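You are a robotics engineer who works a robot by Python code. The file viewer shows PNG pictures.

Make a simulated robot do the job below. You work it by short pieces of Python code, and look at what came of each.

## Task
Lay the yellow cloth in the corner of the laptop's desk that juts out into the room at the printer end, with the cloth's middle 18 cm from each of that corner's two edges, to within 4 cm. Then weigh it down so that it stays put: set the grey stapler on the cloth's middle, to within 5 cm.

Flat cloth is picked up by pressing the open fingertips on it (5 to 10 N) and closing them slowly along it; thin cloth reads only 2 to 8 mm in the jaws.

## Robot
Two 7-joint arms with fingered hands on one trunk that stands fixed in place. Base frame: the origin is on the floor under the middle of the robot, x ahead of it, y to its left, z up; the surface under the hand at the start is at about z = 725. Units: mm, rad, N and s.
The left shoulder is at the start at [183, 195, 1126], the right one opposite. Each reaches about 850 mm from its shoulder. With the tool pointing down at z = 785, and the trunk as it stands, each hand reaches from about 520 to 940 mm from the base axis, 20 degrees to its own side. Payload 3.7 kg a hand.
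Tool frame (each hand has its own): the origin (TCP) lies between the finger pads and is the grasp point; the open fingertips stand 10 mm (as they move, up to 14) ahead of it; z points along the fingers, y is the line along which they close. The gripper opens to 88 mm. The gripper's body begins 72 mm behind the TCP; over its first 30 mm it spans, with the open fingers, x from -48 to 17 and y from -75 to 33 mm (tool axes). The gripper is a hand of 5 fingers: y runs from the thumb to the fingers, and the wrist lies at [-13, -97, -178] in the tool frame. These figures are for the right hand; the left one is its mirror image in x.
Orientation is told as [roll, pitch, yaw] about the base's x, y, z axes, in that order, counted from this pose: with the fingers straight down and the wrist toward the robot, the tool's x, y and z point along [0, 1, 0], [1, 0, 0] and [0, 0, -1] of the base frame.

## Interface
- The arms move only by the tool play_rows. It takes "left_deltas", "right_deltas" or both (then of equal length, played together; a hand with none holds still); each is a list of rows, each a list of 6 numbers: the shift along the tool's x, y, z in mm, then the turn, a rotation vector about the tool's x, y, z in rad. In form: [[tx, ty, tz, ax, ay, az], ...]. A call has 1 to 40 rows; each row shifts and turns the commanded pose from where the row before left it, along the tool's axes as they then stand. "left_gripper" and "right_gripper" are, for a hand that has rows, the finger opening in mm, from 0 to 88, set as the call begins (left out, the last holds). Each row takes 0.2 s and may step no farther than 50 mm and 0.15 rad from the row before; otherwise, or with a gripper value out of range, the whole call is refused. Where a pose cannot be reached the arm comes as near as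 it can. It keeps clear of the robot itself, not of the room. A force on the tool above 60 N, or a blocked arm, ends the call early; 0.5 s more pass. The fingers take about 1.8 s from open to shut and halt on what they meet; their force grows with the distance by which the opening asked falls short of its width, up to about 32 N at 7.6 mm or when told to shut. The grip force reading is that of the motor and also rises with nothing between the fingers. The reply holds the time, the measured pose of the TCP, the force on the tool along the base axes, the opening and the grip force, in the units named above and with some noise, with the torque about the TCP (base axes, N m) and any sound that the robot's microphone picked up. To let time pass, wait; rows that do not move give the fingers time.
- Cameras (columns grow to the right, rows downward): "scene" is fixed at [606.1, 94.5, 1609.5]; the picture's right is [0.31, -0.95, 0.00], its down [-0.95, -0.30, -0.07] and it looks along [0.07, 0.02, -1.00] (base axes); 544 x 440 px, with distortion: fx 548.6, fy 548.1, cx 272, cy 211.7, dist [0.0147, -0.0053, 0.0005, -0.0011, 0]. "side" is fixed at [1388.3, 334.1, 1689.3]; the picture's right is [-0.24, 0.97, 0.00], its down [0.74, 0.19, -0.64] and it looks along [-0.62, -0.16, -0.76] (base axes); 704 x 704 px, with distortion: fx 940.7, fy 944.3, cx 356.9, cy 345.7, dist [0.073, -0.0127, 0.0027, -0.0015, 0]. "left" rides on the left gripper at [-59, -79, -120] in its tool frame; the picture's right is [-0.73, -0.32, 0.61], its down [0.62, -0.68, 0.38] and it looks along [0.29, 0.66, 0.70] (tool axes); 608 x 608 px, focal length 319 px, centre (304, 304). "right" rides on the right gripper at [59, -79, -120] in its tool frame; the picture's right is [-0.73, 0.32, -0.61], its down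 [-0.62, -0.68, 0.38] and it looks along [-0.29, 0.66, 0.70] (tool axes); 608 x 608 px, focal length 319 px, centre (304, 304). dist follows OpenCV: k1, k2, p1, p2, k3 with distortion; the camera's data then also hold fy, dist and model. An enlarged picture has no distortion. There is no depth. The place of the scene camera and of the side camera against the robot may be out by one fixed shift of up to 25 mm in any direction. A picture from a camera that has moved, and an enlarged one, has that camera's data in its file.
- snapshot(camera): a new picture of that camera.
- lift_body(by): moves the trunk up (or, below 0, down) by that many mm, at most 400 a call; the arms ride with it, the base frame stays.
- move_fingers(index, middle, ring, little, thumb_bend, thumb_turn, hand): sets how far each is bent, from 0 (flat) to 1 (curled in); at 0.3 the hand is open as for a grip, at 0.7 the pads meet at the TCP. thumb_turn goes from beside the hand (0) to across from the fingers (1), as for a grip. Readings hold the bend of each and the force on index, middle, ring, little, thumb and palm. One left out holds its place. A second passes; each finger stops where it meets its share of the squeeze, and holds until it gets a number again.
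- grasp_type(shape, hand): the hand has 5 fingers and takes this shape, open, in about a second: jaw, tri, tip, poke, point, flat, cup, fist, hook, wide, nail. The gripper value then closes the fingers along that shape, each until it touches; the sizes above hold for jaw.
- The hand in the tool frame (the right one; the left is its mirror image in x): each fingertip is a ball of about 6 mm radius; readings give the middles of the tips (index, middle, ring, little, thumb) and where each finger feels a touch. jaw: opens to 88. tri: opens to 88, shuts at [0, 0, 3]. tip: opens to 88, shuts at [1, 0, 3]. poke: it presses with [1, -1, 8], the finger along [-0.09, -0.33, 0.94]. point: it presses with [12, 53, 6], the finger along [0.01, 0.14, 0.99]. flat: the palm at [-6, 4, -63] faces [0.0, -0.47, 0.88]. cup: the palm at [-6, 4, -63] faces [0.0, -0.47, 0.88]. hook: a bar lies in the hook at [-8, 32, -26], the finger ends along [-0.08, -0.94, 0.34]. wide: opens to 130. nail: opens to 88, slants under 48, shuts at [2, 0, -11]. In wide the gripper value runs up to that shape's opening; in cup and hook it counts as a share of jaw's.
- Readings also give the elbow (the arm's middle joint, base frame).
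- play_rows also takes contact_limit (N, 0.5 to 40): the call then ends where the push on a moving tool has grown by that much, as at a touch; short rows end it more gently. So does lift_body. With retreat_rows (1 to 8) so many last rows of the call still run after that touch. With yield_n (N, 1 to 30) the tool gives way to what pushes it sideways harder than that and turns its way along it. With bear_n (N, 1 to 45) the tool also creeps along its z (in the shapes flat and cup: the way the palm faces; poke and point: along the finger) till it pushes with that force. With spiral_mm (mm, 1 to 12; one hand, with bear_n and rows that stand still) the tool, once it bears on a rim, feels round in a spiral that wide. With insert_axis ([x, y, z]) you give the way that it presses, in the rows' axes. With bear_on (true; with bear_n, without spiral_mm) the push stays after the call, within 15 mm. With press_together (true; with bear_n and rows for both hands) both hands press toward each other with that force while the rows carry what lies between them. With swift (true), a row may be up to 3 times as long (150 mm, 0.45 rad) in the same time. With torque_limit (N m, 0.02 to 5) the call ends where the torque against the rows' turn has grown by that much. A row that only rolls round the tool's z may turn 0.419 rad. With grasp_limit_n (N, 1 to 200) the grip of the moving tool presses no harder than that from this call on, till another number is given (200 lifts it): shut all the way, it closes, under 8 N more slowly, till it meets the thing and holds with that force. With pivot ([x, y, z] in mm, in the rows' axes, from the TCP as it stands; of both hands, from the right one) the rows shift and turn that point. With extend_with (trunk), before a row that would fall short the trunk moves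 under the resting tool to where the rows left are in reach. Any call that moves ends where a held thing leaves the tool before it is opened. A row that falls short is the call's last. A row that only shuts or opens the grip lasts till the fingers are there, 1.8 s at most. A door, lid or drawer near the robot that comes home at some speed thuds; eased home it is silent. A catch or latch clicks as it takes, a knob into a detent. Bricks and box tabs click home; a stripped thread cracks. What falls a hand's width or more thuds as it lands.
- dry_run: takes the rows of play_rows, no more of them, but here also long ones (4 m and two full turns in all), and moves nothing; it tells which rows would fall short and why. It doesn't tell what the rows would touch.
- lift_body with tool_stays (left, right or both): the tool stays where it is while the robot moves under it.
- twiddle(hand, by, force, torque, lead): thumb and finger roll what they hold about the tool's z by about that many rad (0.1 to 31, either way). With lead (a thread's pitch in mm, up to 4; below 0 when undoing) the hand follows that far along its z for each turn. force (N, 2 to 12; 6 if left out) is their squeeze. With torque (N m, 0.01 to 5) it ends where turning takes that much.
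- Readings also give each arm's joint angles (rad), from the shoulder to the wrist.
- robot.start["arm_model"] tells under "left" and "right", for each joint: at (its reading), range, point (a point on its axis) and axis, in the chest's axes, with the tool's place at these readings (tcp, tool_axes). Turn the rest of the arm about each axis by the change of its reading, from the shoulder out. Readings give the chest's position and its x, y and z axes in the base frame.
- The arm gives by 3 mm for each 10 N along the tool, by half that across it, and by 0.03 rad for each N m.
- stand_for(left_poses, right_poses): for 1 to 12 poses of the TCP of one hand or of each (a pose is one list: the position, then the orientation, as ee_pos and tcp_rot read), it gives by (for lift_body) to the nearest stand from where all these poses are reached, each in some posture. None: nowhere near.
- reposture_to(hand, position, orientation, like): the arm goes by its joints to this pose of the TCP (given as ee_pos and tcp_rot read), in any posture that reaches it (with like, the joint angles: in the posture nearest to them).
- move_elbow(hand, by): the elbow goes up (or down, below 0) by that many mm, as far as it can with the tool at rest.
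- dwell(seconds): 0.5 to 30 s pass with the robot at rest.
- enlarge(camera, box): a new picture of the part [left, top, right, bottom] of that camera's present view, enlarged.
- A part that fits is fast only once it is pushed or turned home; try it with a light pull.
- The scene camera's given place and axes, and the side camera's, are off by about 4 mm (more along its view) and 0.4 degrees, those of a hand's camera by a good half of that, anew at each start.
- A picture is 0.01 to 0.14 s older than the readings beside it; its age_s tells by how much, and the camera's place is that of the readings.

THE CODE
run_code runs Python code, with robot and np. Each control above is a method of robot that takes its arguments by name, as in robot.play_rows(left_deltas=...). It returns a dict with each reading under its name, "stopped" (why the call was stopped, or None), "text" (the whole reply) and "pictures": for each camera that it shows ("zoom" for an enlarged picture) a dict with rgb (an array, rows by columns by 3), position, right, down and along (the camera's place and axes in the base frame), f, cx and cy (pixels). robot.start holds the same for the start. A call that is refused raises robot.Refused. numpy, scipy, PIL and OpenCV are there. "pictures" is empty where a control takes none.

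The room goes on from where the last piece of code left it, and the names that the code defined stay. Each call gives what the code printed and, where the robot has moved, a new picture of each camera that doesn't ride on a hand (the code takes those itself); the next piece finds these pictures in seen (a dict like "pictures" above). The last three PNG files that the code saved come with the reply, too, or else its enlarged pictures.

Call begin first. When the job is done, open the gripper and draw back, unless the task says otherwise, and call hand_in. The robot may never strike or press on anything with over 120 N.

Request:
begin()

```text
The code runs in /workdir/runs/start0.
time_s: 0.0
left_ee_pos: [518.3, 334.7, 944.2]
left_tcp_rot: [-0.001, 0.0, 0.002]
left_ft_force: [-0.5, 0.1, -1.2]
left_moment: [0.0, 0.0, -0.01]
left_opening: 87.7
left_grip_force: 0.0
left_shape: jaw
left_bend: [0.3, 0.3, 0.3, 0.3, 0.3, 0.97]
left_finger forces: [0.0, 0.1, 0.0, 0.0, 0.1, 0.1]
left_fingertips: [[-5.3, 48.9, 2.2], [9.4, 49.3, 2.9], [23.0, 49.9, 0.9], [35.9, 48.1, -16.8], [0.0, -50.1, 0.6]]
left_joint angles: [0.55, 0.759, 0.377, 2.416, 0.874, -1.847, 0.36]
left_elbow: [230.5, 436.0, 894.4]
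right_ee_pos: [552.7, -99.8, 988.8]
right_tcp_rot: [0.0, 0.0, 0.001]
right_ft_force: [0.3, -0.3, 0.0]
right_moment: [-0.01, -0.02, -0.01]
right_opening: 87.6
right_grip_force: 0.0
right_shape: jaw
right_bend: [0.3, 0.3, 0.3, 0.3, 0.3, 0.97]
right_finger forces: [0.1, 0.0, 0.1, 0.0, 0.0, 0.1]
right_fingertips: [[4.6, 49.5, 1.6], [-8.4, 50.0, 3.3], [-23.2, 49.7, -0.2], [-36.2, 47.0, -16.0], [-0.9, -50.2, 0.8]]
right_joint angles: [1.836, 0.782, -1.196, 2.4, 0.981, -1.796, 1.435]
right_elbow: [435.0, -410.1, 1086.4]
trunk travel left (down, up): [-150.0, 265.0]
chest position: [164.7, 0.4, 1135.7]
chest axes: [[0.8935, 0.0, -0.4491], [0.0, 1.0, 0.0], [0.4491, 0.0, 0.8935]]
at 0 s; pictures: scene, side
```

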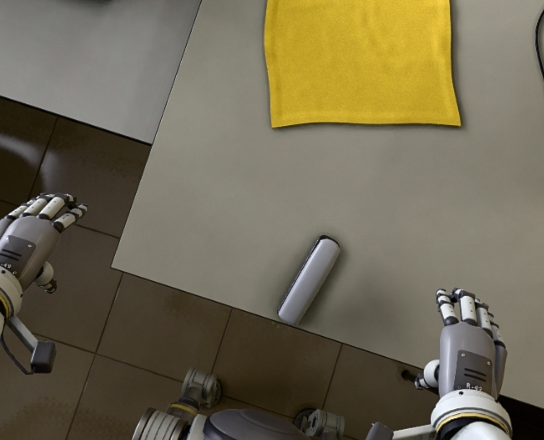

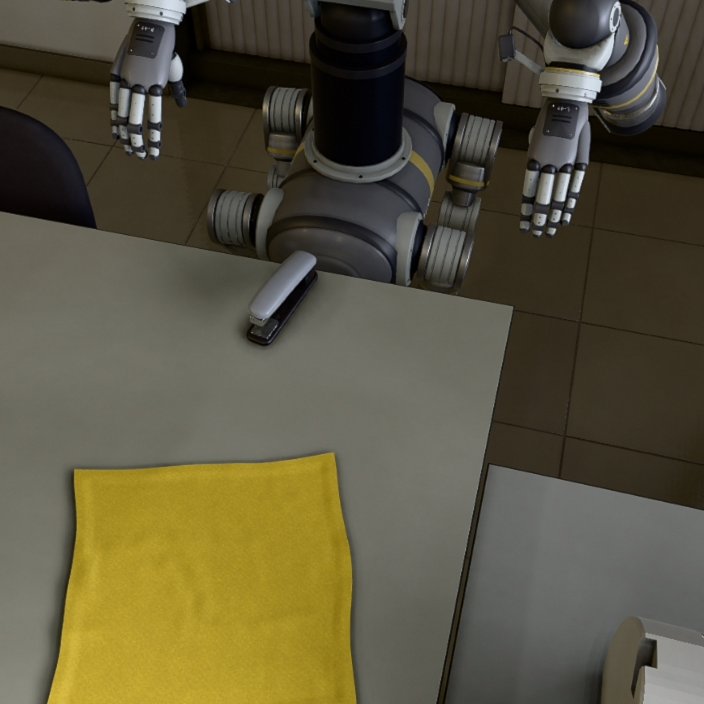

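```python
from PIL import Image
import cv2
print(robot.start.keys())
for k,v in robot.start['pictures'].items():
    print(k, {a:b for a,b in v.items() if a!='rgb'})
L=robot.snapshot(camera='left'); R=robot.snapshot(camera='right')
for n,p in (('left',L),('right',R)):
    pic=p['pictures'][n]; print({a:b for a,b in pic.items() if a!='rgb'})
    Image.fromarray(pic['rgb']).save(n+'.png')
print(robot.start['arm_model'])
```

```text
dict_keys(['stopped', 'text', 'time_s', 'left_ee_pos', 'left_tcp_rot', 'left_ft_force', 'left_moment', 'left_opening', 'left_grip_force', 'left_shape', 'left_bend', 'left_finger forces', 'left_fingertips', 'left_joint angles', 'left_elbow', 'right_ee_pos', 'right_tcp_rot', 'right_ft_force', 'right_moment', 'right_opening', 'right_grip_force', 'right_shape', 'right_bend', 'right_finger forces', 'right_fingertips', 'right_joint angles', 'right_elbow', 'trunk travel left (down, up)', 'chest position', 'chest axes', 'pictures', 'arm_model'])
scene {'position': array([ 606.1,   94.5, 1609.5]), 'right': array([ 0.3056, -0.9522,  0.    ]), 'down': array([-0.9499, -0.3049, -0.0688]), 'along': array([ 0.0655,  0.021 , -0.9976]), 'f': 548.6, 'cx': 272.0, 'cy': 211.7, 'fy': 548.1, 'dist': array([ 0.0147, -0.0053,  0.0005, -0.0011,  0.    ]), 'model': 'radial', 'age_s': 0.075}
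right {'position': array([ 472.9,  -40.7, 1108.9]), 'right': array([ 0.3226, -0.726 ,  0.6073]), 'down': array([-0.6812, -0.6235, -0.3836]), 'along': array([ 0.6571, -0.29  , -0.6957]), 'f': 319.0, 'cx': 304.0, 'cy': 304.0, 'age_s': 0.038}
left {'position': array([ 440.2,  275.8, 1065.6]), 'right': array([-0.3225, -0.7269, -0.6063]), 'down': array([-0.6822,  0.6226, -0.3835]), 'along': array([ 0.6562,  0.2899, -0.6966]), 'f': 319.0, 'cx': 304.0, 'cy': 304.0, 'age_s': 0.044}
side {'position': array([1388.3,  334.1, 1689.3]), 'right': array([-0.2441,  0.9698,  0.    ]), 'down': array([ 0.7417,  0.1867, -0.6442]), 'along': array([-0.6247, -0.1572, -0.7649]), 'f': 940.7, 'cx': 356.9, 'cy': 345.7, 'fy': 944.3, 'dist': array([ 0.073 , -0.0127,  0.0027, -0.0015,  0.    ]), 'model': 'radial', 'age_s': 0.114}
{'position': array([ 440.2,  275.8, 1065.6]), 'right': array([-0.3225, -0.7269, -0.6063]), 'down': array([-0.6822,  0.6226, -0.3835]), 'along': array([ 0.6562,  0.2899, -0.6966]), 'f': 319.0, 'cx': 304.0, 'cy': 304.0, 'age_s': 0.044}
{'position': array([ 472.9,  -40.7, 1108.9]), 'right': array([ 0.3226, -0.726 ,  0.6073]), 'down': array([-0.6812, -0.6235, -0.3836]), 'along': array([ 0.6571, -0.29  , -0.6957]), 'f': 319.0, 'cx': 304.0, 'cy': 304.0, 'age_s': 0.038}
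{'left': {'at': [0.54995, 0.75992, 0.37629, 2.41519, 0.87389, -1.84621, 0.35901], 'range': [[-1.15192, 2.96706], [-0.40143, 2.56563], [-2.56563, 2.56563], [0.03491, 2.51327], [-2.86234, 2.86234], [-2.00713, 2.00713], [-3.00197, 3.00197]], 'point': [[20.0, 125.0, 0.0], [20.0, 195.0, 0.0], [57.8, 263.8, -61.7], [165.9, 432.2, -184.6], [203.6, 418.7, -90.0], [236.1, 348.1, 103.9], [285.4, 348.1, 79.6]], 'axis': [[0.0, -1.0, 0.0], [0.8526, 0.0, 0.5226], [-0.3789, -0.6888, 0.618], [0.6481, -0.6742, -0.3541], [-0.1556, 0.338, -0.9282], [-0.1557, -0.9363, -0.3149], [-0.8964, 0.0, 0.4432]], 'slides': [False, False, False, False, False, False, False], 'tcp': [402.5, 335.5, -11.4], 'tool_axes': [[-0.0001, 1.0, 0.0], [0.8934, 0.0001, 0.4492], [0.4492, 0.0, -0.8934]]}, 'right': {'at': [1.83609, 0.78261, -1.19625, 2.4, 0.98088, -1.79612, 1.43466], 'range': [[-1.15192, 2.96706], [-0.40143, 2.56563], [-2.56563, 2.56563], [0.03491, 2.51327], [-2.86234, 2.86234], [-2.00713, 2.00713], [-3.00197, 3.00197]], 'point': [[20.0, -125.0, 0.0], [20.0, -195.0, 0.0], [88.3, -265.4, 18.6], [263.9, -409.9, 77.6], [275.7, -314.6, 114.4], [246.1, -112.9, 159.9], [295.4, -112.9, 135.5]], 'axis': [[0.0, -1.0, 0.0], [0.2621, 0.0, -0.965], [0.6843, -0.7051, 0.1859], [-0.4929, -0.2595, 0.8305], [-0.1416, 0.9657, 0.2176], [0.4392, -0.1357, 0.8881], [0.8964, 0.0, -0.4433]], 'slides': [False, False, False, False, False, False, False], 'tcp': [412.5, -100.3, 44.5], 'tool_axes': [[0.0, 1.0, 0.0], [0.8935, 0.0, 0.4491], [0.4491, 0.0, -0.8935]]}}
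at 0 s; pictures: left.png, right.png
```

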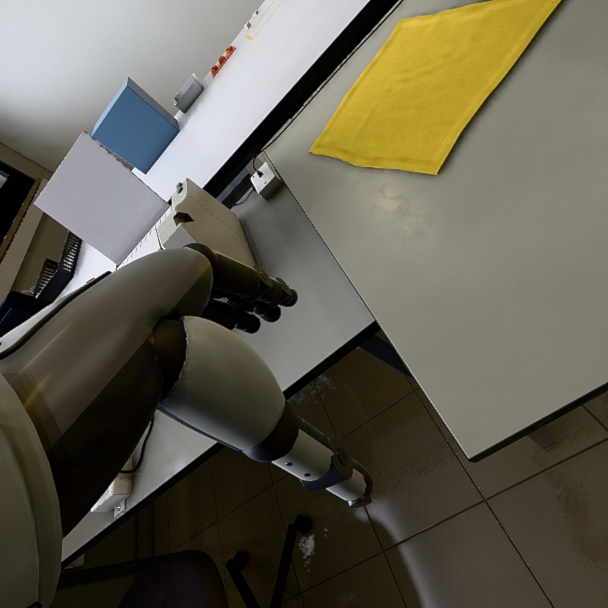

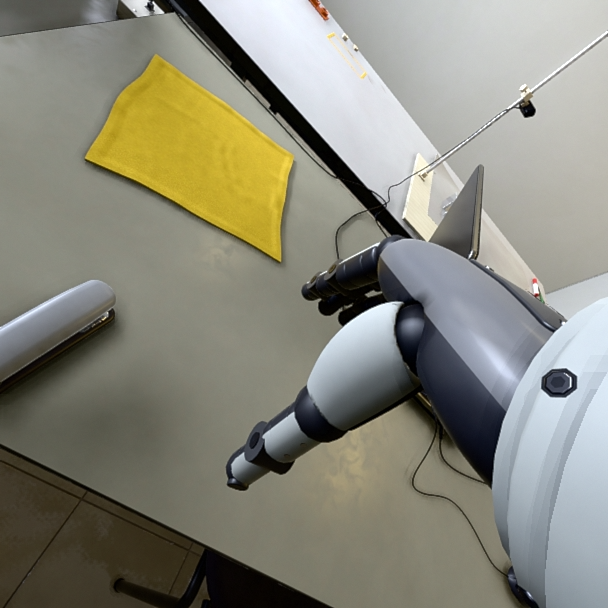

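```python
from scipy.spatial.transform import Rotation as Rot
def ray(pic,u,v):
    fx=pic['f']; fy=pic.get('fy',fx)
    if 'dist' in pic and pic['dist'] is not None:
        K=np.array([[fx,0,pic['cx']],[0,fy,pic['cy']],[0,0,1.]])
        x,y=cv2.undistortPoints(np.array([[[u,v]]],float),K,np.array(pic['dist'],float))[0,0]
    else:
        x,y=(u-pic['cx'])/fx,(v-pic['cy'])/fy
    d=np.array(pic['right'])*x+np.array(pic['down'])*y+np.array(pic['along'])
    return np.array(pic['position'],float),d/np.linalg.norm(d)
def onz(pic,u,v,z=725):
    o,d=ray(pic,u,v); return o+d*(z-o[2])/d[2]
def tri(obs):
    A=np.zeros((3,3));b=np.zeros(3);rs=[]
    for pic,u,v in obs:
        o,d=ray(pic,u,v);M=np.eye(3)-np.outer(d,d);A+=M;b+=M@o;rs.append((o,M))
    p=np.linalg.solve(A,b)
    return p.round(1),[round(float(np.linalg.norm(M@(p-o))),1) for o,M in rs]
def proj(pic,p):
    q=np.array(p,float)-pic['position']; x=q@pic['right']/(q@pic['along']); y=q@pic['down']/(q@pic['along'])
    fx=pic['f']; fy=pic.get('fy',fx)
    if 'dist' in pic and pic['dist'] is not None:
        k1,k2,p1,p2,k3=pic['dist']; r2=x*x+y*y; s=1+k1*r2+k2*r2**2+k3*r2**3
        x,y=x*s+2*p1*x*y+p2*(r2+2*x*x), y*s+p1*(r2+2*y*y)+2*p2*x*y
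    return np.array([fx*x+pic['cx'],fy*y+pic['cy']])
S0=robot.start['pictures']['scene'];D0=robot.start['pictures']['side'];L0=L['pictures']['left'];R0=R['pictures']['right']
np.set_printoptions(suppress=True,precision=2,linewidth=150)
print('corner',tri([(S0,111.5,267),(D0,513,306.5),(L0,469,458)]))
for pic,uv in ((S0,(111.5,267)),(D0,(513,306.5)),(L0,(469,458))): print(onz(pic,*uv))
print('cloth near left',tri([(S0,272,127.5),(D0,334,452.5),(L0,438,174),(R0,85,159)]),tri([(L0,438,174),(R0,85,159)]))
print('cloth near right',tri([(S0,461,125.5),(D0,74.5,470),(R0,281,262)]))
print('cloth far left',tri([(L0,309,152),(R0,157,54)]))
for n,pic,uvs in (('S',S0,[(272,127.5),(461,125.5),(201,0),(152,145),(544,407),(330,240),(288,320)]),('D',D0,[(334,452.5),(74.5,470),(437,704),(0,211)]),('L',L0,[(438,174),(309,152),(400,20),(263,150),(608,381)]),('R',R0,[(85,159),(281,262),(157,54),(295,158),(0,445),(330,607)])):
    for uv in uvs: print(n,uv,onz(pic,*uv))
robot.enlarge(camera='scene',box=[240,210,380,350])
robot.enlarge(camera='side',box=[210,220,350,360])
```

```text
corner (array([492.2, 330.8, 734.7]), [10.2, 3.6, 8.9])
[501.07 330.67 725.  ]
[479.1 328.6 725. ]
[485.81 336.91 725.  ]
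cloth near left (array([782.2, 156.9, 729.8]), [12.2, 7.6, 5.5, 7.1]) (array([779.1, 160.9, 726. ]), [1.6, 1.6])
cloth near right (array([ 880.5, -133.3,  733.4]), [9.3, 7.2, 11.1])
cloth far left (array([1068.2,  263.7,  726.3]), [2.4, 2.4])
S (272, 127.5) [795.55 155.27 725.  ]
S (461, 125.5) [ 892.94 -137.58  725.  ]
S (201, 0) [963.39 332.53 725.  ]
S (152, 145) [708.24 332.36 725.  ]
S (544, 407) [ 501.89 -388.23  725.  ]
S (330, 240) [649.19  10.2  725.  ]
S (288, 320) [507.15  35.9  725.  ]
D (334, 452.5) [772.32 150.27 725.  ]
D (74.5, 470) [ 870.69 -144.5   725.  ]
D (437, 704) [1036.02  328.83  725.  ]
D (0, 211) [ 475.07 -448.79  725.  ]
L (438, 174) [782.4  160.48 725.  ]
L (309, 152) [1075.5   263.98  725.  ]
L (400, 20) [1179.19  -30.28  725.  ]
L (263, 150) [1247.03  340.82  725.  ]
L (608, 381) [486.1  212.88 725.  ]
R (85, 159) [777.83 160.54 725.  ]
R (281, 262) [ 876.05 -127.38  725.  ]
R (157, 54) [1065.76  262.58  725.  ]
R (295, 158) [1158.7   -29.38  725.  ]
R (0, 445) [485.81  -7.13 725.  ]
R (330, 607) [ 486.71 -398.33  725.  ]
at 0 s; pictures: 004_zoom.png, 005_zoom.png
```

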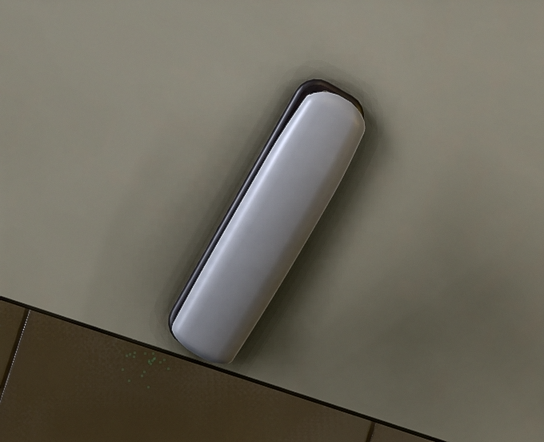

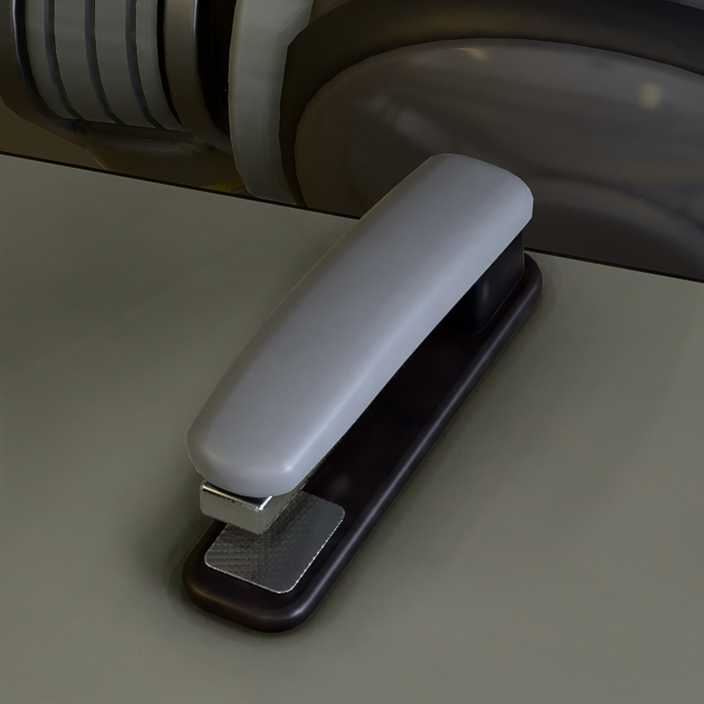

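```python
B0=np.array([[0,1,0],[1,0,0],[0,0,-1.]]).T
def RM(rpy): return Rot.from_euler('xyz',rpy).as_matrix()@B0
st=dict(robot.start)
def upd(r):
    global st
    for k,v in r.items():
        if k not in('pictures','text'): st[k]=v
    return r
def show(r=None,hands=('left','right')):
    if r is not None: print('stopped:',r.get('stopped'),'t',r.get('time_s'))
    for h in hands:
        print(h,'pos',st[h+'_ee_pos'],'rot',st[h+'_tcp_rot'],'F',st[h+'_ft_force'],'open',st[h+'_opening'],'grip',st[h+'_grip_force'],'ff',st[h+'_finger forces'])
def nrows(hand,pos,rpy,step,astep):
    p0=np.array(st[hand+'_ee_pos'],float);Ra=RM(st[hand+'_tcp_rot']);Rb=RM(rpy) if rpy is not None else Ra
    a=np.linalg.norm(Rot.from_matrix(Ra.T@Rb).as_rotvec())
    return max(1,int(np.ceil(max(np.linalg.norm(np.array(pos)-p0)/step,a/astep))))
def mkrows(hand,pos,rpy,n):
    p0=np.array(st[hand+'_ee_pos'],float);Ra=RM(st[hand+'_tcp_rot']);Rb=RM(rpy) if rpy is not None else Ra
    rv=Rot.from_matrix(Ra.T@Rb).as_rotvec()/n; dp=(np.array(pos,float)-p0)/n
    rows=[];Rc=Ra
    for i in range(n):
        rows.append([float(x) for x in list(Rc.T@dp)+list(rv)]);Rc=Rc@Rot.from_rotvec(rv).as_matrix()
    return rows
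def goto(hand,pos,rpy=None,step=25,astep=0.1,dry=False,grip=None,**kw):
    n=min(40,nrows(hand,pos,rpy,step,astep));a={hand+'_deltas':mkrows(hand,pos,rpy,n)}
    if dry: return robot.dry_run(**a)
    if grip is not None: a[hand+'_gripper']=grip
    r=upd(robot.play_rows(**a,**kw));show(r,(hand,));return r
def snap(cam,save=True,name=None):
    p=robot.snapshot(camera=cam)['pictures'][cam]
    if save: Image.fromarray(p['rgb']).save((name or cam)+'.png')
    return p
for uv in [(415,490),(336,250),(505,575),(440,425),(115,312),(0,390)]: print(uv,onz(R0,*uv))
print(goto('right',[575,25,900],[0,0,1.33],dry=True)['text'])
print(robot.stand_for(right_poses=[[570,25,750,0,0,1.33],[620,-220,750,0,0,1.33],[666,157,750,0,0,1.33],[899,-81,733,0,0,0.32],[550,45,733,0,0,0]],left_poses=[[826,138,733,0,0,0.32],[550,270,733,0,0,0]])['text'])
```

```text
(415, 490) [ 674.69 -532.02  725.  ]
(336, 250) [1015.07 -214.03  725.  ]
(505, 575) [ 642.14 -808.07  725.  ]
(440, 425) [ 826.44 -591.88  725.  ]
(115, 312) [634.69   4.17 725.  ]
(0, 390) [519.16  24.43 725.  ]
every row is in reach
right fingertips at the last pose, as now bent (base frame): [[583.0, 73.0, 899.0], [596.0, 71.0, 898.0], [610.0, 68.0, 901.0], [622.0, 63.0, 917.0], [564.0, -24.0, 900.0]]
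by: None
at 0 s; pictures: scene, side
```

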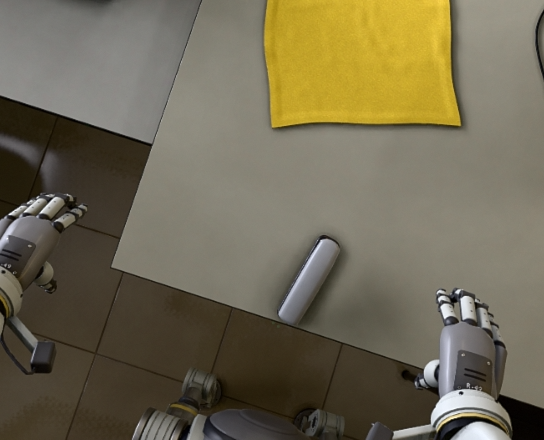

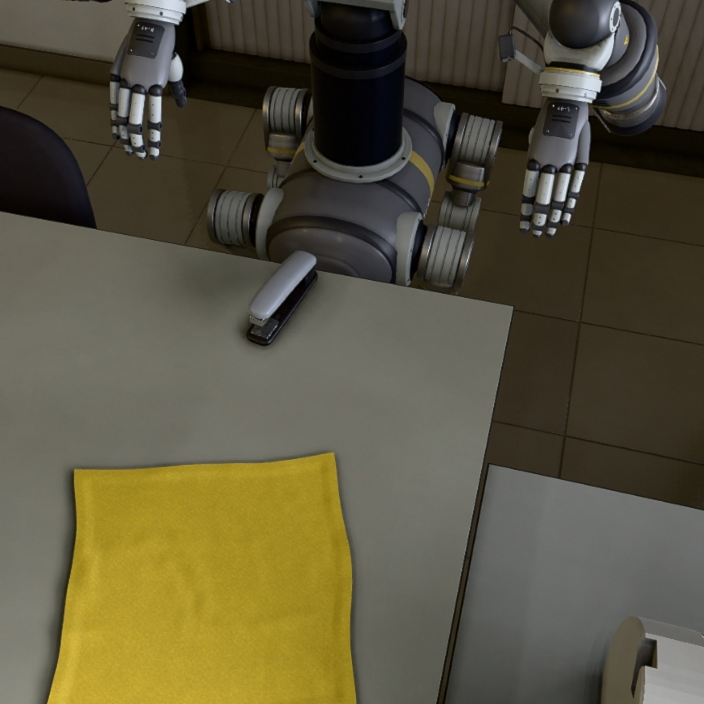

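```python
for p in [[570,25,750,0,0,1.33],[620,-220,750,0,0,1.33],[666,157,750,0,0,1.33],[899,-81,733,0,0,0.32],[899,-81,733,0,-0.3,0.32],[550,45,733,0,0,0],[550,45,733,0,0,0.6]]:
    print('R',p,robot.stand_for(right_poses=[p])['text'])
for p in [[826,138,733,0,0,0.32],[826,138,733,0,0,0.],[826,138,733,0,0,-0.3],[550,270,733,0,0,0],[550,270,733,0,0,-0.6]]:
    print('L',p,robot.stand_for(left_poses=[p])['text'])
goto('right',[575,25,880],[0,0,1.33])
R1=snap('right')
```

```text
R [570, 25, 750, 0, 0, 1.33] by: 0.0
R [620, -220, 750, 0, 0, 1.33] by: 0.0
R [666, 157, 750, 0, 0, 1.33] by: -100.0
R [899, -81, 733, 0, 0, 0.32] by: -100.0
R [899, -81, 733, 0, -0.3, 0.32] by: -100.0
R [550, 45, 733, 0, 0, 0] by: 0.0
R [550, 45, 733, 0, 0, 0.6] by: 0.0
L [826, 138, 733, 0, 0, 0.32] by: 0.0
L [826, 138, 733, 0, 0, 0.0] by: 0.0
L [826, 138, 733, 0, 0, -0.3] by: 0.0
L [550, 270, 733, 0, 0, 0] by: 0.0
L [550, 270, 733, 0, 0, -0.6] by: 0.0
stopped: None t 3.3
right pos [575.4, 24.8, 881.7] rot [0.001, -0.001, 1.331] F [-0.2, -0.3, 0.5] open 87.6 grip 0.0 ff [0.0, 0.0, 0.1, 0.1, 0.0, 0.0]
at 3 s; pictures: scene, side, right.png
```

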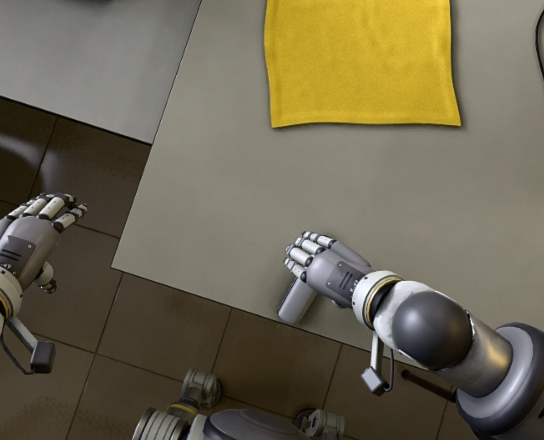

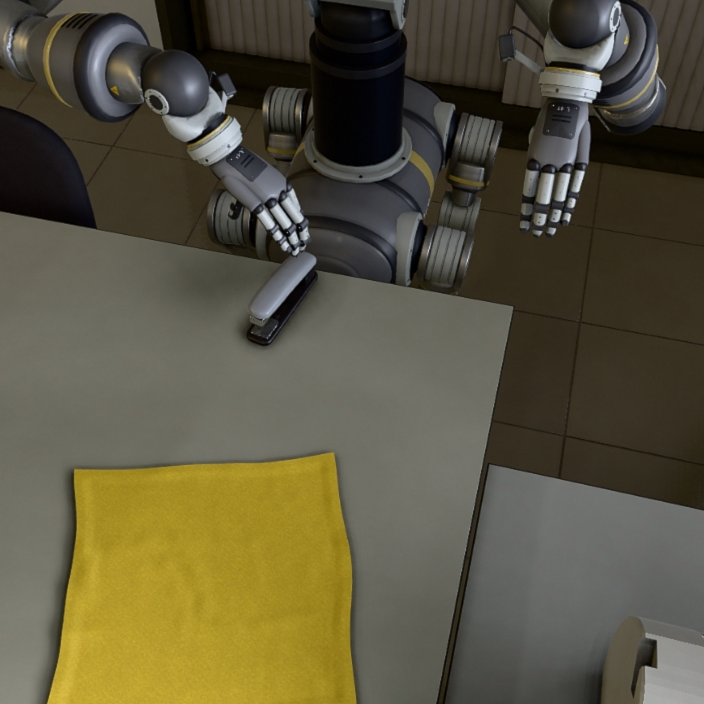

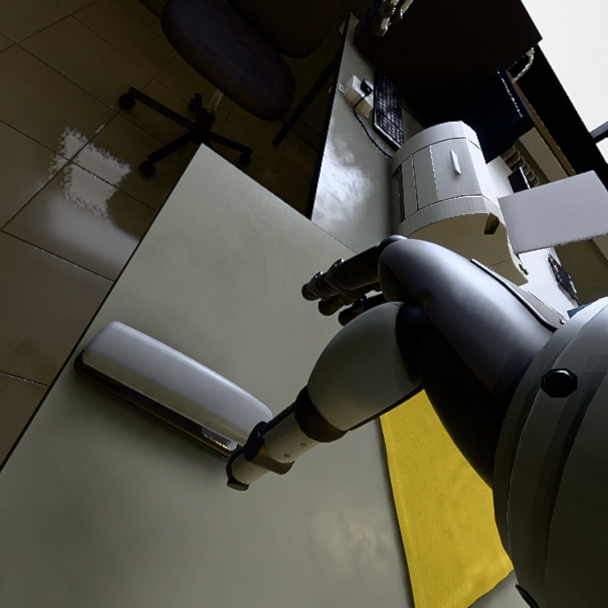

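```python
print('corner',tri([(L0,469,458),(R1,202,143)]), onz(R1,202,143), onz(R1,0,467), onz(R1,310,220))
sh=np.array([6,-6,8.])
def fix(p,s=None):
    q=dict(p);q['position']=np.array(p['position'])-(sh if s is None else s);return q
S0c=fix(S0);D0c=fix(D0)
print(onz(S0c,111.5,267),onz(D0c,513,306.5),onz(S0c,272,127.5),onz(D0c,334,452.5))
def zs(u,v): return 240+u*140/544-0.37,210+v*140/544+13.4 
ZS=robot.enlarge(camera='right',box=[50,270,290,510])['pictures']['zoom']
def zd(u,v): return 210+(u+.5)*140/704-.5,220+(v+.5)*140/704-.5
for nm,uv,z in (('base front -y',(185,595),727),('base front +y',(300,630),727),('base rear +y',(541,285),727)):
    print(nm,onz(D0c,*zd(*uv),z))
print('top front',tri([(S0c,330,238),(D0c,*zd(238,475)),(R0,110,292)]))
print('top rear',tri([(S0c,287,321),(D0c,*zd(485,168)),(R1,98,338)]))
```

```text
corner (array([485. , 337.4, 720.9]), [1.4, 1.4]) [483.83 331.41 725.  ] [482.94 -34.12 725.  ] [656.57 332.51 725.  ]
[496.02 334.53 725.  ] [480.65 334.65 725.  ] [787.84 160.72 725.  ] [771.44 157.8  725.  ]
base front -y [625.73  -2.26 727.  ]
base front +y [629.88  30.93 727.  ]
base rear +y [492.65  58.35 727.  ]
top front (array([632.9,  18.7, 780.1]), [11.0, 5.2, 8.1])
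top rear (array([498.8,  44.5, 771.7]), [6.9, 2.6, 5.3])
at 3 s; pictures: 024_zoom.png
```

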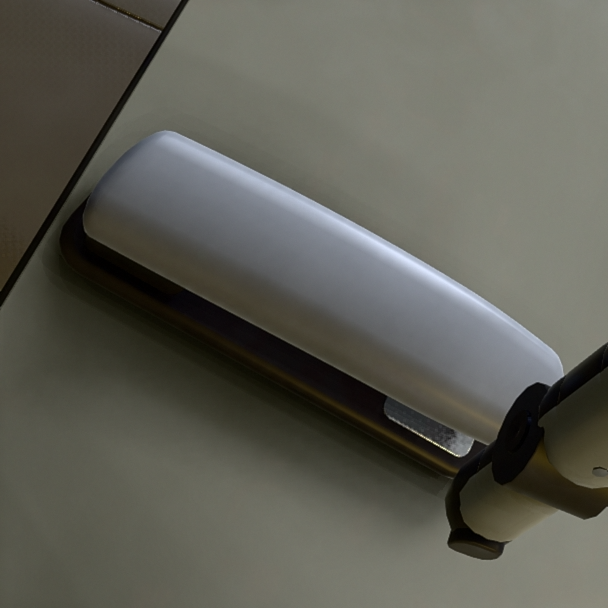

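```python
from scipy.optimize import least_squares
def zr(u,v): return 50+(u+.5)*240/608-.5,270+(v+.5)*240/608-.5
for uv in [(62,255),(130,305),(300,400),(445,478)]:
    print('base -y edge',onz(ZS,*uv,724))
# shift of fixed cams
pts=[[(S0,111.5,267),(D0,513,306.5),(L0,469,458),(R1,202,143)],
     [(S0,272,127.5),(D0,334,452.5),(L0,438,174),(R0,85,159)],
     [(S0,461,125.5),(D0,74.5,470),(R0,281,262)]]
def res(x):
    out=[]
    for i,ob in enumerate(pts):
        P=x[6+3*i:9+3*i]
        for pic,u,v in ob:
            o,d=ray(pic,u,v)
            if pic is S0:o=o-x[0:3]
            if pic is D0:o=o-x[3:6]
            out+=list(np.cross(P-o,d))
        out.append((P[2]-724)*0.7)
    out+=list((x[0:3]-x[3:6])*0.15)
    return out
s=least_squares(res,np.r_[np.zeros(6),485,337,724,779,160,724,876,-127,724]);print(s.x.reshape(-1,3))
shS,shD=s.x[0:3],s.x[3:6]
S0c=fix(S0,shS);D0c=fix(D0,shD)
for nm,uv,z in (('base front -y',(185,595),727),('base front +y',(300,630),727),('base rear +y',(541,285),727)):
    print(nm,onz(D0c,*zd(*uv),z))
print(onz(S0c,330,240,778),onz(S0c,288,320,770))
a=np.radians(-11);ax=np.array([np.cos(a),np.sin(a),0]);nr=np.array([-np.sin(a),np.cos(a),0]);C=np.array([562,27,0.])
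def onpl(pic,u,v,off):
    o,d=ray(pic,u,v);t=((C+nr*off-o)@nr)/(d@nr);return o+d*t
for uv in [(85,235),(280,338),(490,445)]: print('cover low edge -y',onpl(ZS,*uv,-18))
for uv in [(165,130),(370,240),(555,355)]: print('cover top far',onpl(ZS,*uv,13))
for uv in [(295,490),(410,345),(533,218)]: print('cover low edge +y',onpl(D0c,*zd(*uv),18))
for uv in [(190,432),(300,283),(435,157)]: print('cover top far',onpl(D0c,*zd(*uv),-13))
```

```text
base -y edge [490.76  30.15 724.  ]
base -y edge [512.39  22.77 724.  ]
base -y edge [567.87  10.83 724.  ]
base -y edge [621.89   0.01 724.  ]
[[  15.37   -7.18    7.87]
 [   4.31   -8.26   15.2 ]
 [ 485.5   336.79  722.01]
 [ 778.72  161.34  725.66]
 [ 875.1  -127.97  725.27]]
base front -y [633.12   2.58 727.  ]
base front +y [637.24  35.52 727.  ]
base rear +y [501.05  62.73 727.  ]
[630.86  23.18 778.  ] [497.7   46.58 770.  ]
cover low edge -y [494.38  21.81 781.32]
cover low edge -y [542.87  12.38 784.67]
cover low edge -y [601.83   0.92 791.97]
cover top far [498.02  52.68 780.27]
cover top far [554.21  41.76 789.47]
cover top far [617.02  29.55 789.45]
cover low edge +y [624.59  33.17 767.36]
cover low edge +y [562.98  45.15 761.43]
cover low edge +y [492.97  58.75 744.41]
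cover top far [617.25   3.02 773.52]
cover top far [559.21  14.3  773.38]
cover top far [485.31  28.66 753.4 ]
at 3 s; pictures: none, as the robot has not moved
```

```python
goto('right',[590,-150,800],[0,0,1.38])
R2=snap('right')
c=proj(R2,[565,31,750]);print(c)
Z2=robot.enlarge(camera='right',box=[int(c[0]-110),int(c[1]-110),int(c[0]+110),int(c[1]+110)])['pictures']['zoom']
Image.fromarray(Z2['rgb']).save('z2.png')
```

```text
stopped: None t 5.3
right pos [589.2, -150.7, 797.4] rot [-0.003, -0.004, 1.381] F [-0.5, -0.1, -0.3] open 87.6 grip 0.0 ff [0.0, 0.1, 0.1, 0.0, 0.0, 0.1]
[284.72 183.45]
at 5 s; pictures: scene, side, right.png, z2.png
```

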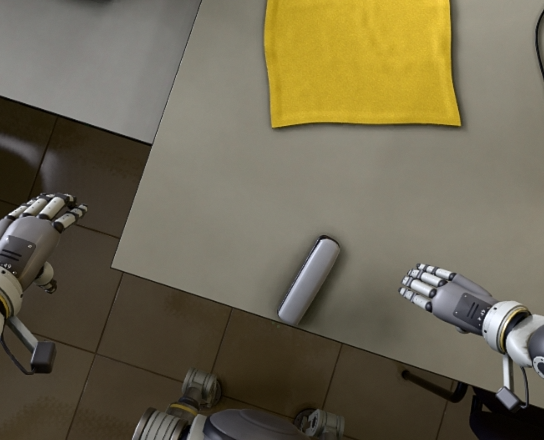

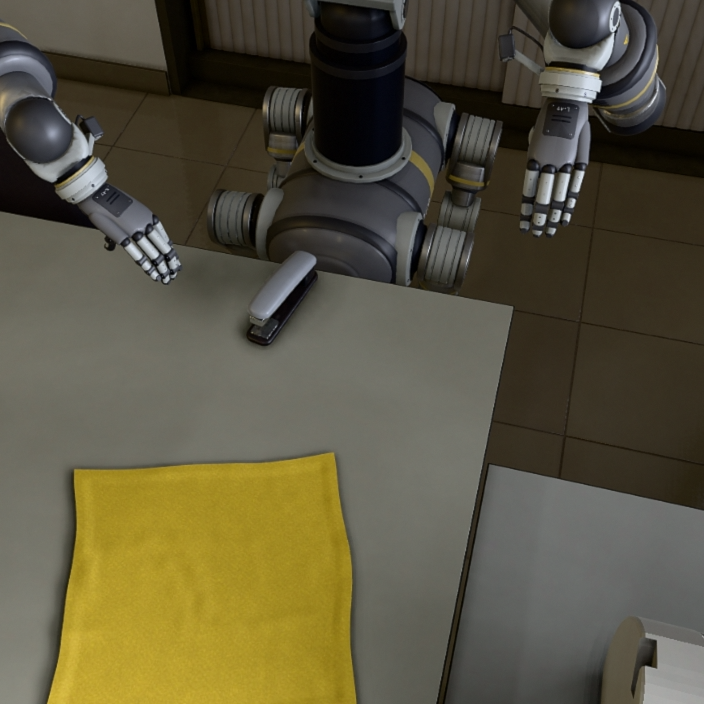

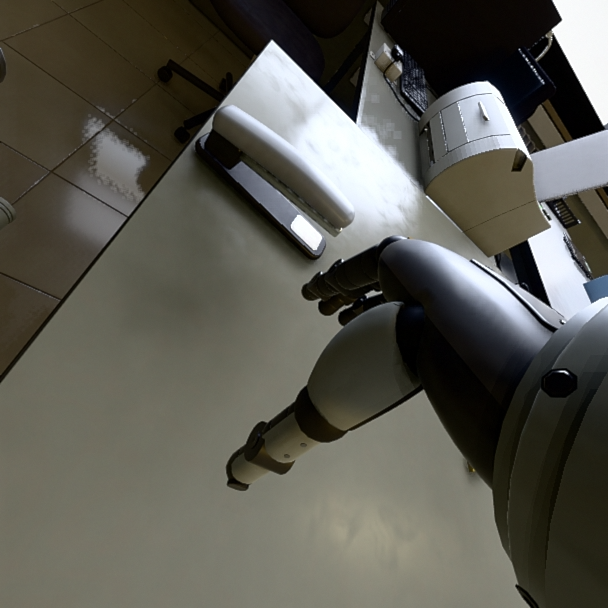

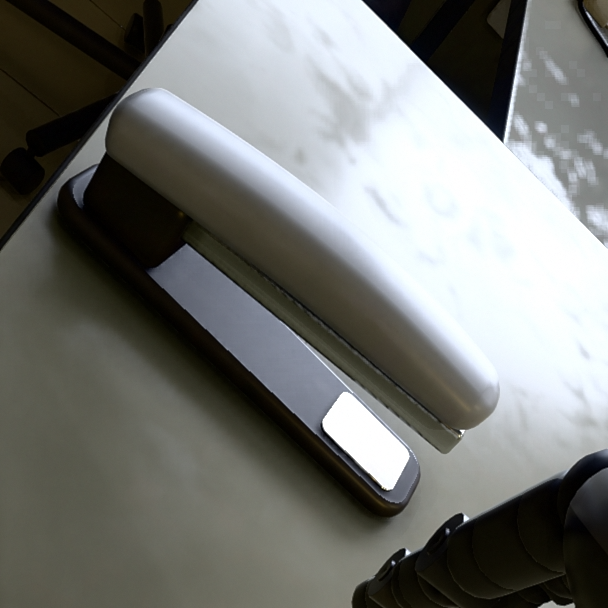

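```python
print('corner',tri([(L0,469,458),(R1,202,143),(R2,272,40)]),onz(R2,272,40,723))
print('anvil c1',tri([(Z2,322,426),(ZS,384,408)]),'anvil c2',tri([(Z2,390,490),(ZS,462,457)]))
print('cover rear low',tri([(Z2,106,150),(ZS,84,230)]))
C=np.array([565,31,0.])
for uv in [(58,212),(230,380),(385,517)]: print('base edge',onz(Z2,*uv,724))
for uv in [(106,150),(190,215),(280,287),(455,430)]: print('cover low',onpl(Z2,*uv,-18))
for uv in [(165,90),(320,195),(485,355)]: print('cover top far',onpl(Z2,*uv,10))
for uv in [(85,235),(280,338),(490,445)]: print('cover low edge -y',onpl(ZS,*uv,-18))
for uv in [(295,490),(410,345),(533,218)]: print('cover low edge +y',onpl(D0c,*zd(*uv),18))
```

```text
corner (array([484.4, 338. , 719. ]), [2.2, 1.2, 1.7]) [483.79 323.47 723.  ]
anvil c1 (array([592.7,  14.7, 727.6]), [0.5, 0.5]) anvil c2 (array([623.4,   6.6, 729.1]), [0.3, 0.3])
cover rear low (array([493.1,  32. , 748. ]), [0.2, 0.2])
base edge [490.18  26.29 724.  ]
base edge [558.16   9.97 724.  ]
base edge [626.57  -0.69 724.  ]
cover low [493.74  26.52 751.67]
cover low [521.27  21.16 755.82]
cover low [552.51  15.09 759.89]
cover low [618.69   2.23 767.64]
cover top far [497.77  54.25 762.03]
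cover top far [549.21  44.26 774.67]
cover top far [618.13  30.86 777.7 ]
cover low edge -y [494.03  26.46 764.13]
cover low edge -y [546.31  16.3  767.74]
cover low edge -y [609.88   3.94 775.61]
cover low edge +y [632.21  36.27 776.46]
cover low edge +y [571.22  48.13 770.59]
cover low edge +y [501.91  61.6  753.74]
at 5 s; pictures: none, as the robot has not moved
```

```python
goto('right',[575,-100,850],[0,0,1.36])
goto('right',[557,33,840],[0,0,1.36])
goto('right',[557,33,764],[0,0,1.36],step=10,contact_limit=5,grip=76)
R3=snap('right')
robot.enlarge(camera='side',box=[190,180,370,360])
```

```text
stopped: None t 6.4
right pos [575.0, -99.1, 852.0] rot [-0.001, 0.007, 1.357] F [0.5, -0.6, -0.9] open 87.6 grip 0.1 ff [0.0, 0.0, 0.0, 0.1, 0.0, 0.0]
stopped: None t 8.0
right pos [559.3, 33.0, 837.6] rot [0.005, 0.0, 1.355] F [0.7, -0.4, -0.3] open 87.9 grip 0.1 ff [0.0, 0.0, 0.0, 0.0, 0.0, 0.0]
stopped: None t 11.4
right pos [557.3, 31.7, 766.5] rot [-0.006, -0.005, 1.366] F [0.5, 0.4, -0.1] open 75.5 grip 0.0 ff [0.0, 0.0, 0.0, 0.0, 0.0, 0.1]
at 11 s; pictures: scene, side, right.png
```

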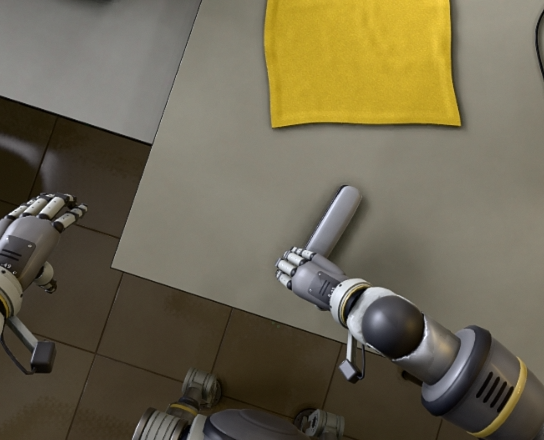

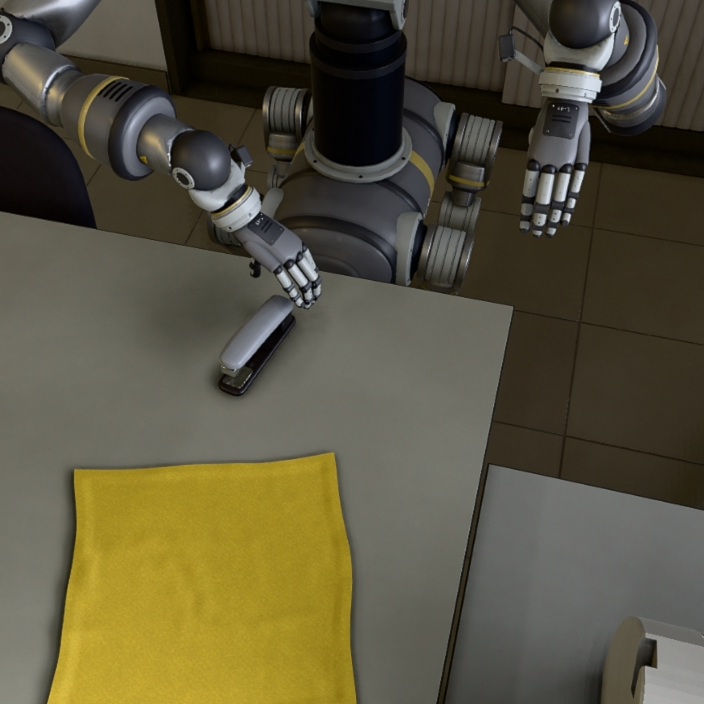

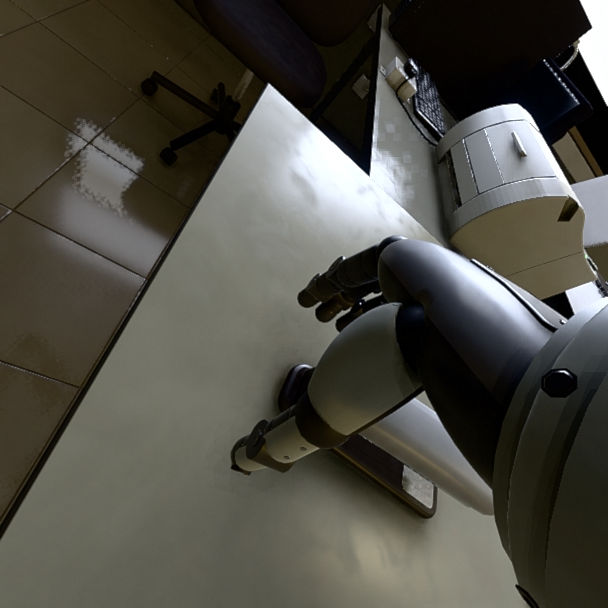

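```python
goto('right',[557,33,840],[0,0,1.36],step=15,contact_limit=5)
goto('right',[660,-150,820],[0,0,1.36])
R4=snap('right');S4=fix(snap('scene',False),shS);D4=fix(snap('side',False),shD)
c=proj(R4,[645,18,750]);print(c)
Z4=robot.enlarge(camera='right',box=[int(c[0]-110),int(c[1]-110),int(c[0]+110),int(c[1]+110)])['pictures']['zoom']
Image.fromarray(Z4['rgb']).save('z2.png')
```

```text
stopped: None t 14.9
right pos [556.9, 35.3, 840.0] rot [0.003, -0.003, 1.359] F [0.5, 0.1, 0.6] open 75.5 grip 0.1 ff [0.0, 0.0, 0.1, 0.1, 0.0, 0.0]
stopped: None t 17.0
right pos [659.2, -152.1, 818.5] rot [0.0, 0.005, 1.36] F [0.4, 0.5, 0.3] open 75.5 grip 0.0 ff [0.1, 0.0, 0.1, 0.0, 0.0, 0.0]
[275.01 210.43]
at 17 s; pictures: scene, side, right.png, z2.png
```

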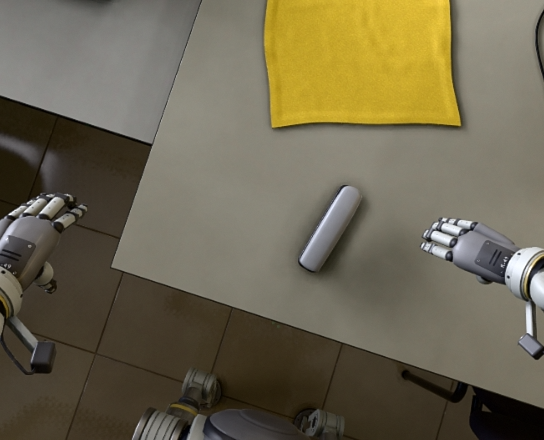

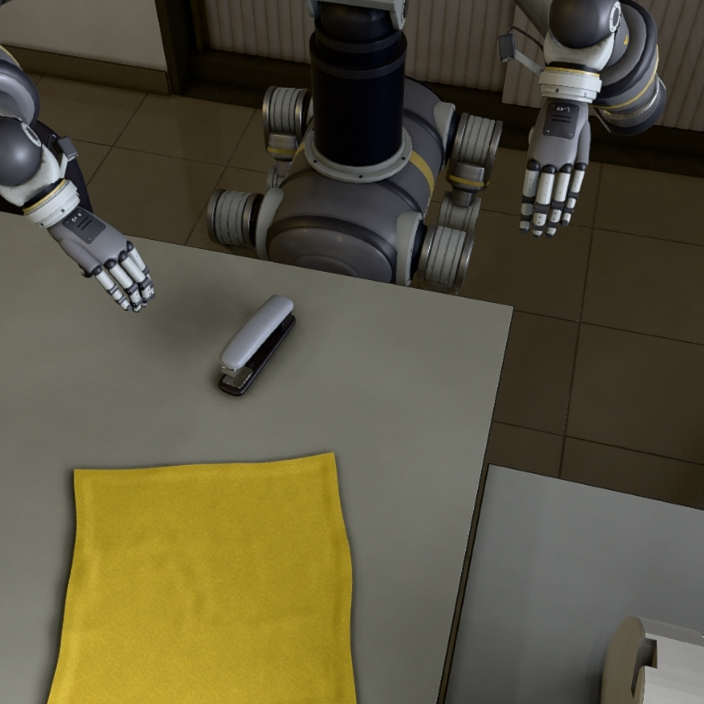

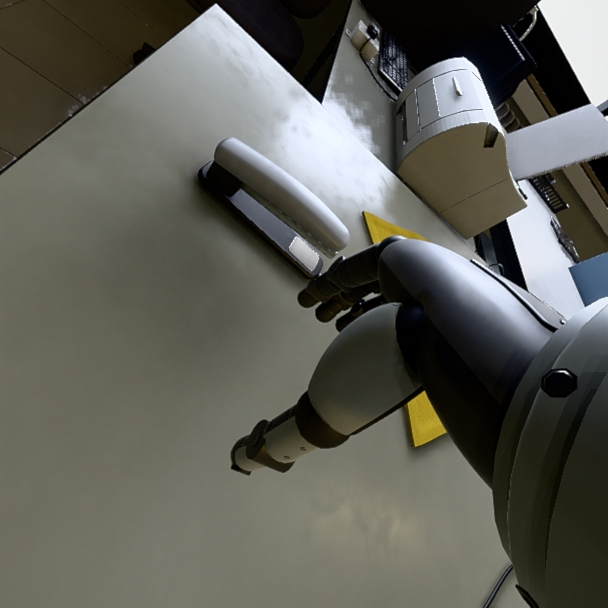

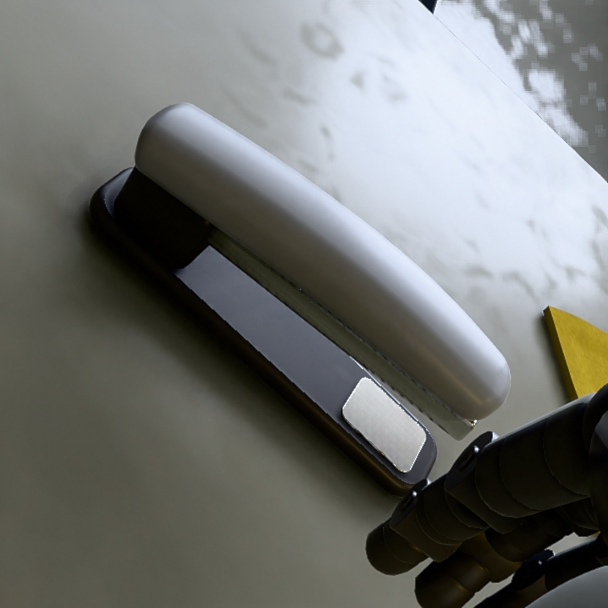

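```python
d1=onz(Z4,342,411,728)-onz(Z2,322,426,728);d2=onz(Z4,408,472,728)-onz(Z2,390,490,728);d3=onz(Z4,135,164,748)-onz(Z2,106,150,748)
d4=onz(S4,350,190,775)-onz(S0c,330,240,775)
print(d1,d2,d3,d4)
dd=(d1+d2+d3+d4)/4
G=np.array([557,33,0])+dd;print(G)
goto('right',[G[0],-100,850],[0,0,1.36])
goto('right',[G[0],G[1],840],[0,0,1.36])
goto('right',[G[0],G[1],763],[0,0,1.36],step=10,contact_limit=5)
R5=snap('right')
```

```text
[86.76 -4.69  0.  ] [87.56 -5.97  0.  ] [86.09 -3.93  0.  ] [81.52 -6.24  0.  ]
[642.48  27.79   0.  ]
stopped: None t 18.1
right pos [641.8, -98.4, 851.3] rot [-0.001, 0.007, 1.358] F [-0.7, -0.2, 0.0] open 75.5 grip 0.1 ff [0.1, 0.0, 0.1, 0.0, 0.0, 0.1]
stopped: None t 19.7
right pos [642.6, 27.9, 843.6] rot [0.004, -0.001, 1.358] F [0.5, 0.2, 0.3] open 75.5 grip 0.0 ff [0.1, 0.1, 0.1, 0.1, 0.0, 0.0]
stopped: None t 23.4
right pos [643.2, 28.4, 760.7] rot [-0.002, -0.003, 1.366] F [-0.4, 0.6, 0.7] open 75.5 grip 0.0 ff [0.1, 0.0, 0.0, 0.0, 0.0, 0.1]
at 23 s; pictures: scene, side, right.png
```

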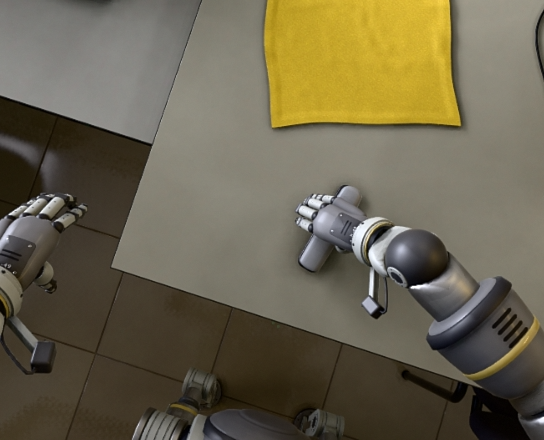

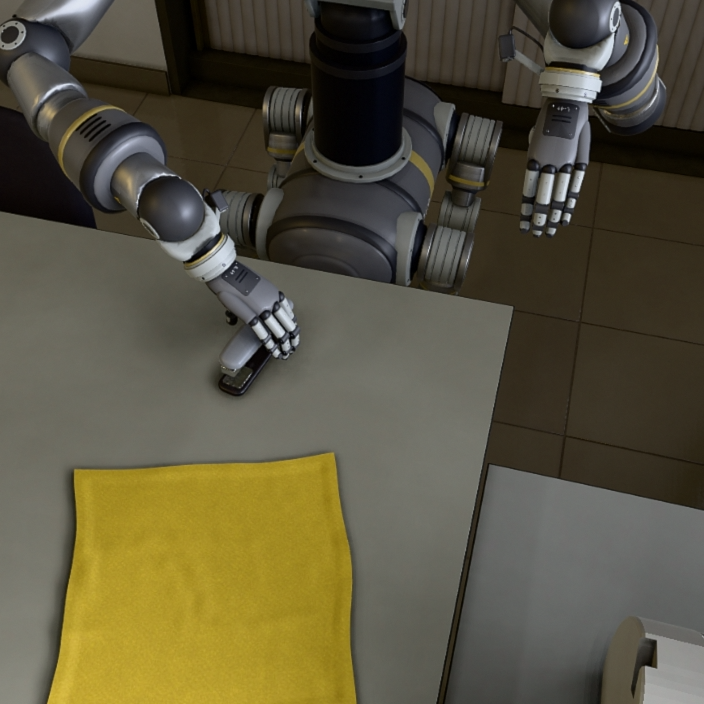

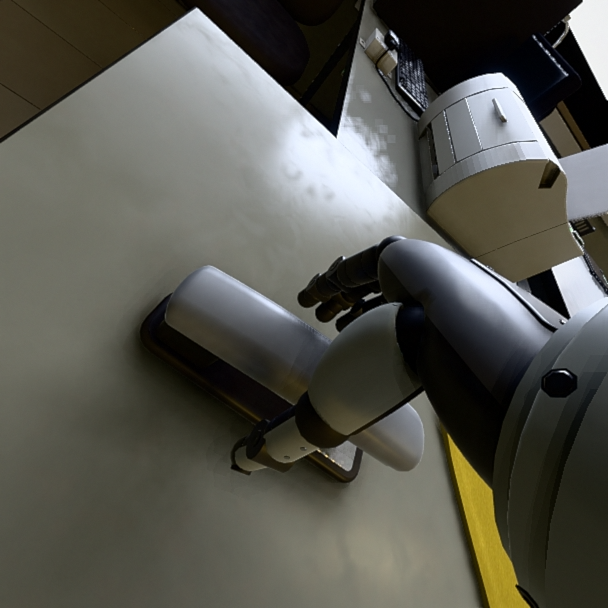

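```python
Z6=[0,0,0,0,0,0]
r=upd(robot.play_rows(right_deltas=[[0,0,-1.5,0,0,0]]+[Z6]*1))
r=upd(robot.play_rows(right_deltas=[Z6]*10,right_gripper=0,grasp_limit_n=18));print(r['text'])
R5=snap('right')
```

```text
time_s: 27.9
left_ee_pos: [518.5, 334.7, 944.3]
left_tcp_rot: [-0.001, 0.0, 0.002]
left_ft_force: [-0.1, -0.3, -0.9]
left_mean force: [0.06, 0.02, -0.01]
left_moment: [-0.03, 0.01, 0.01]
left_opening: 87.7
left_grip_force: 0.1
left_shape: jaw
left_bend: [0.3, 0.3, 0.3, 0.3, 0.3, 0.97]
left_finger forces: [0.0, 0.1, 0.0, 0.0, 0.0, 0.1]
left_fingertips: [[-5.3, 48.9, 2.2], [9.4, 49.3, 2.9], [23.0, 49.9, 0.9], [35.9, 48.1, -16.8], [0.0, -50.1, 0.6]]
left_joint angles: [0.55, 0.761, 0.375, 2.416, 0.874, -1.845, 0.36]
left_elbow: [230.5, 436.0, 894.4]
right_ee_pos: [642.2, 28.1, 761.3]
right_tcp_rot: [-0.002, -0.005, 1.366]
right_ft_force: [-0.1, 0.6, 0.1]
right_mean force: [0.09, 0.14, 0.05]
right_moment: [0.01, 0.0, -0.02]
right_opening: 16.9
right_grip_force: 17.9
right_shape: jaw
right_bend: [0.64, 0.68, 0.69, 0.63, 0.55, 1.0]
right_finger forces: [11.5, 6.4, 2.1, 0.9, 19.0, 0.0]
right_fingertips: [[4.4, 13.6, 3.3], [-9.2, 7.9, 2.7], [-23.5, 6.9, 0.1], [-35.6, 14.6, -10.1], [1.0, -21.9, 2.4]]
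right_touch: [[6.0, 14.1, -4.1], [-8.1, 4.7, 3.0], [-22.2, 6.8, -3.7], [-35.2, 11.5, -10.5], [0.9, -21.3, -5.6]]
right_joint angles: [1.546, 0.469, -1.429, 1.518, 1.396, -0.853, -0.431]
right_elbow: [460.8, -318.8, 983.5]
right joints allow a turn about the tool's z of: [2.269, -2.443]
trunk travel left (down, up): [-150.0, 265.0]
chest position: [164.8, 0.4, 1135.8]
chest axes: [[0.8936, 0.0, -0.4489], [0.0, 1.0, 0.0], [0.4489, 0.0, 0.8936]]
at 28 s; pictures: scene, side, right.png
```

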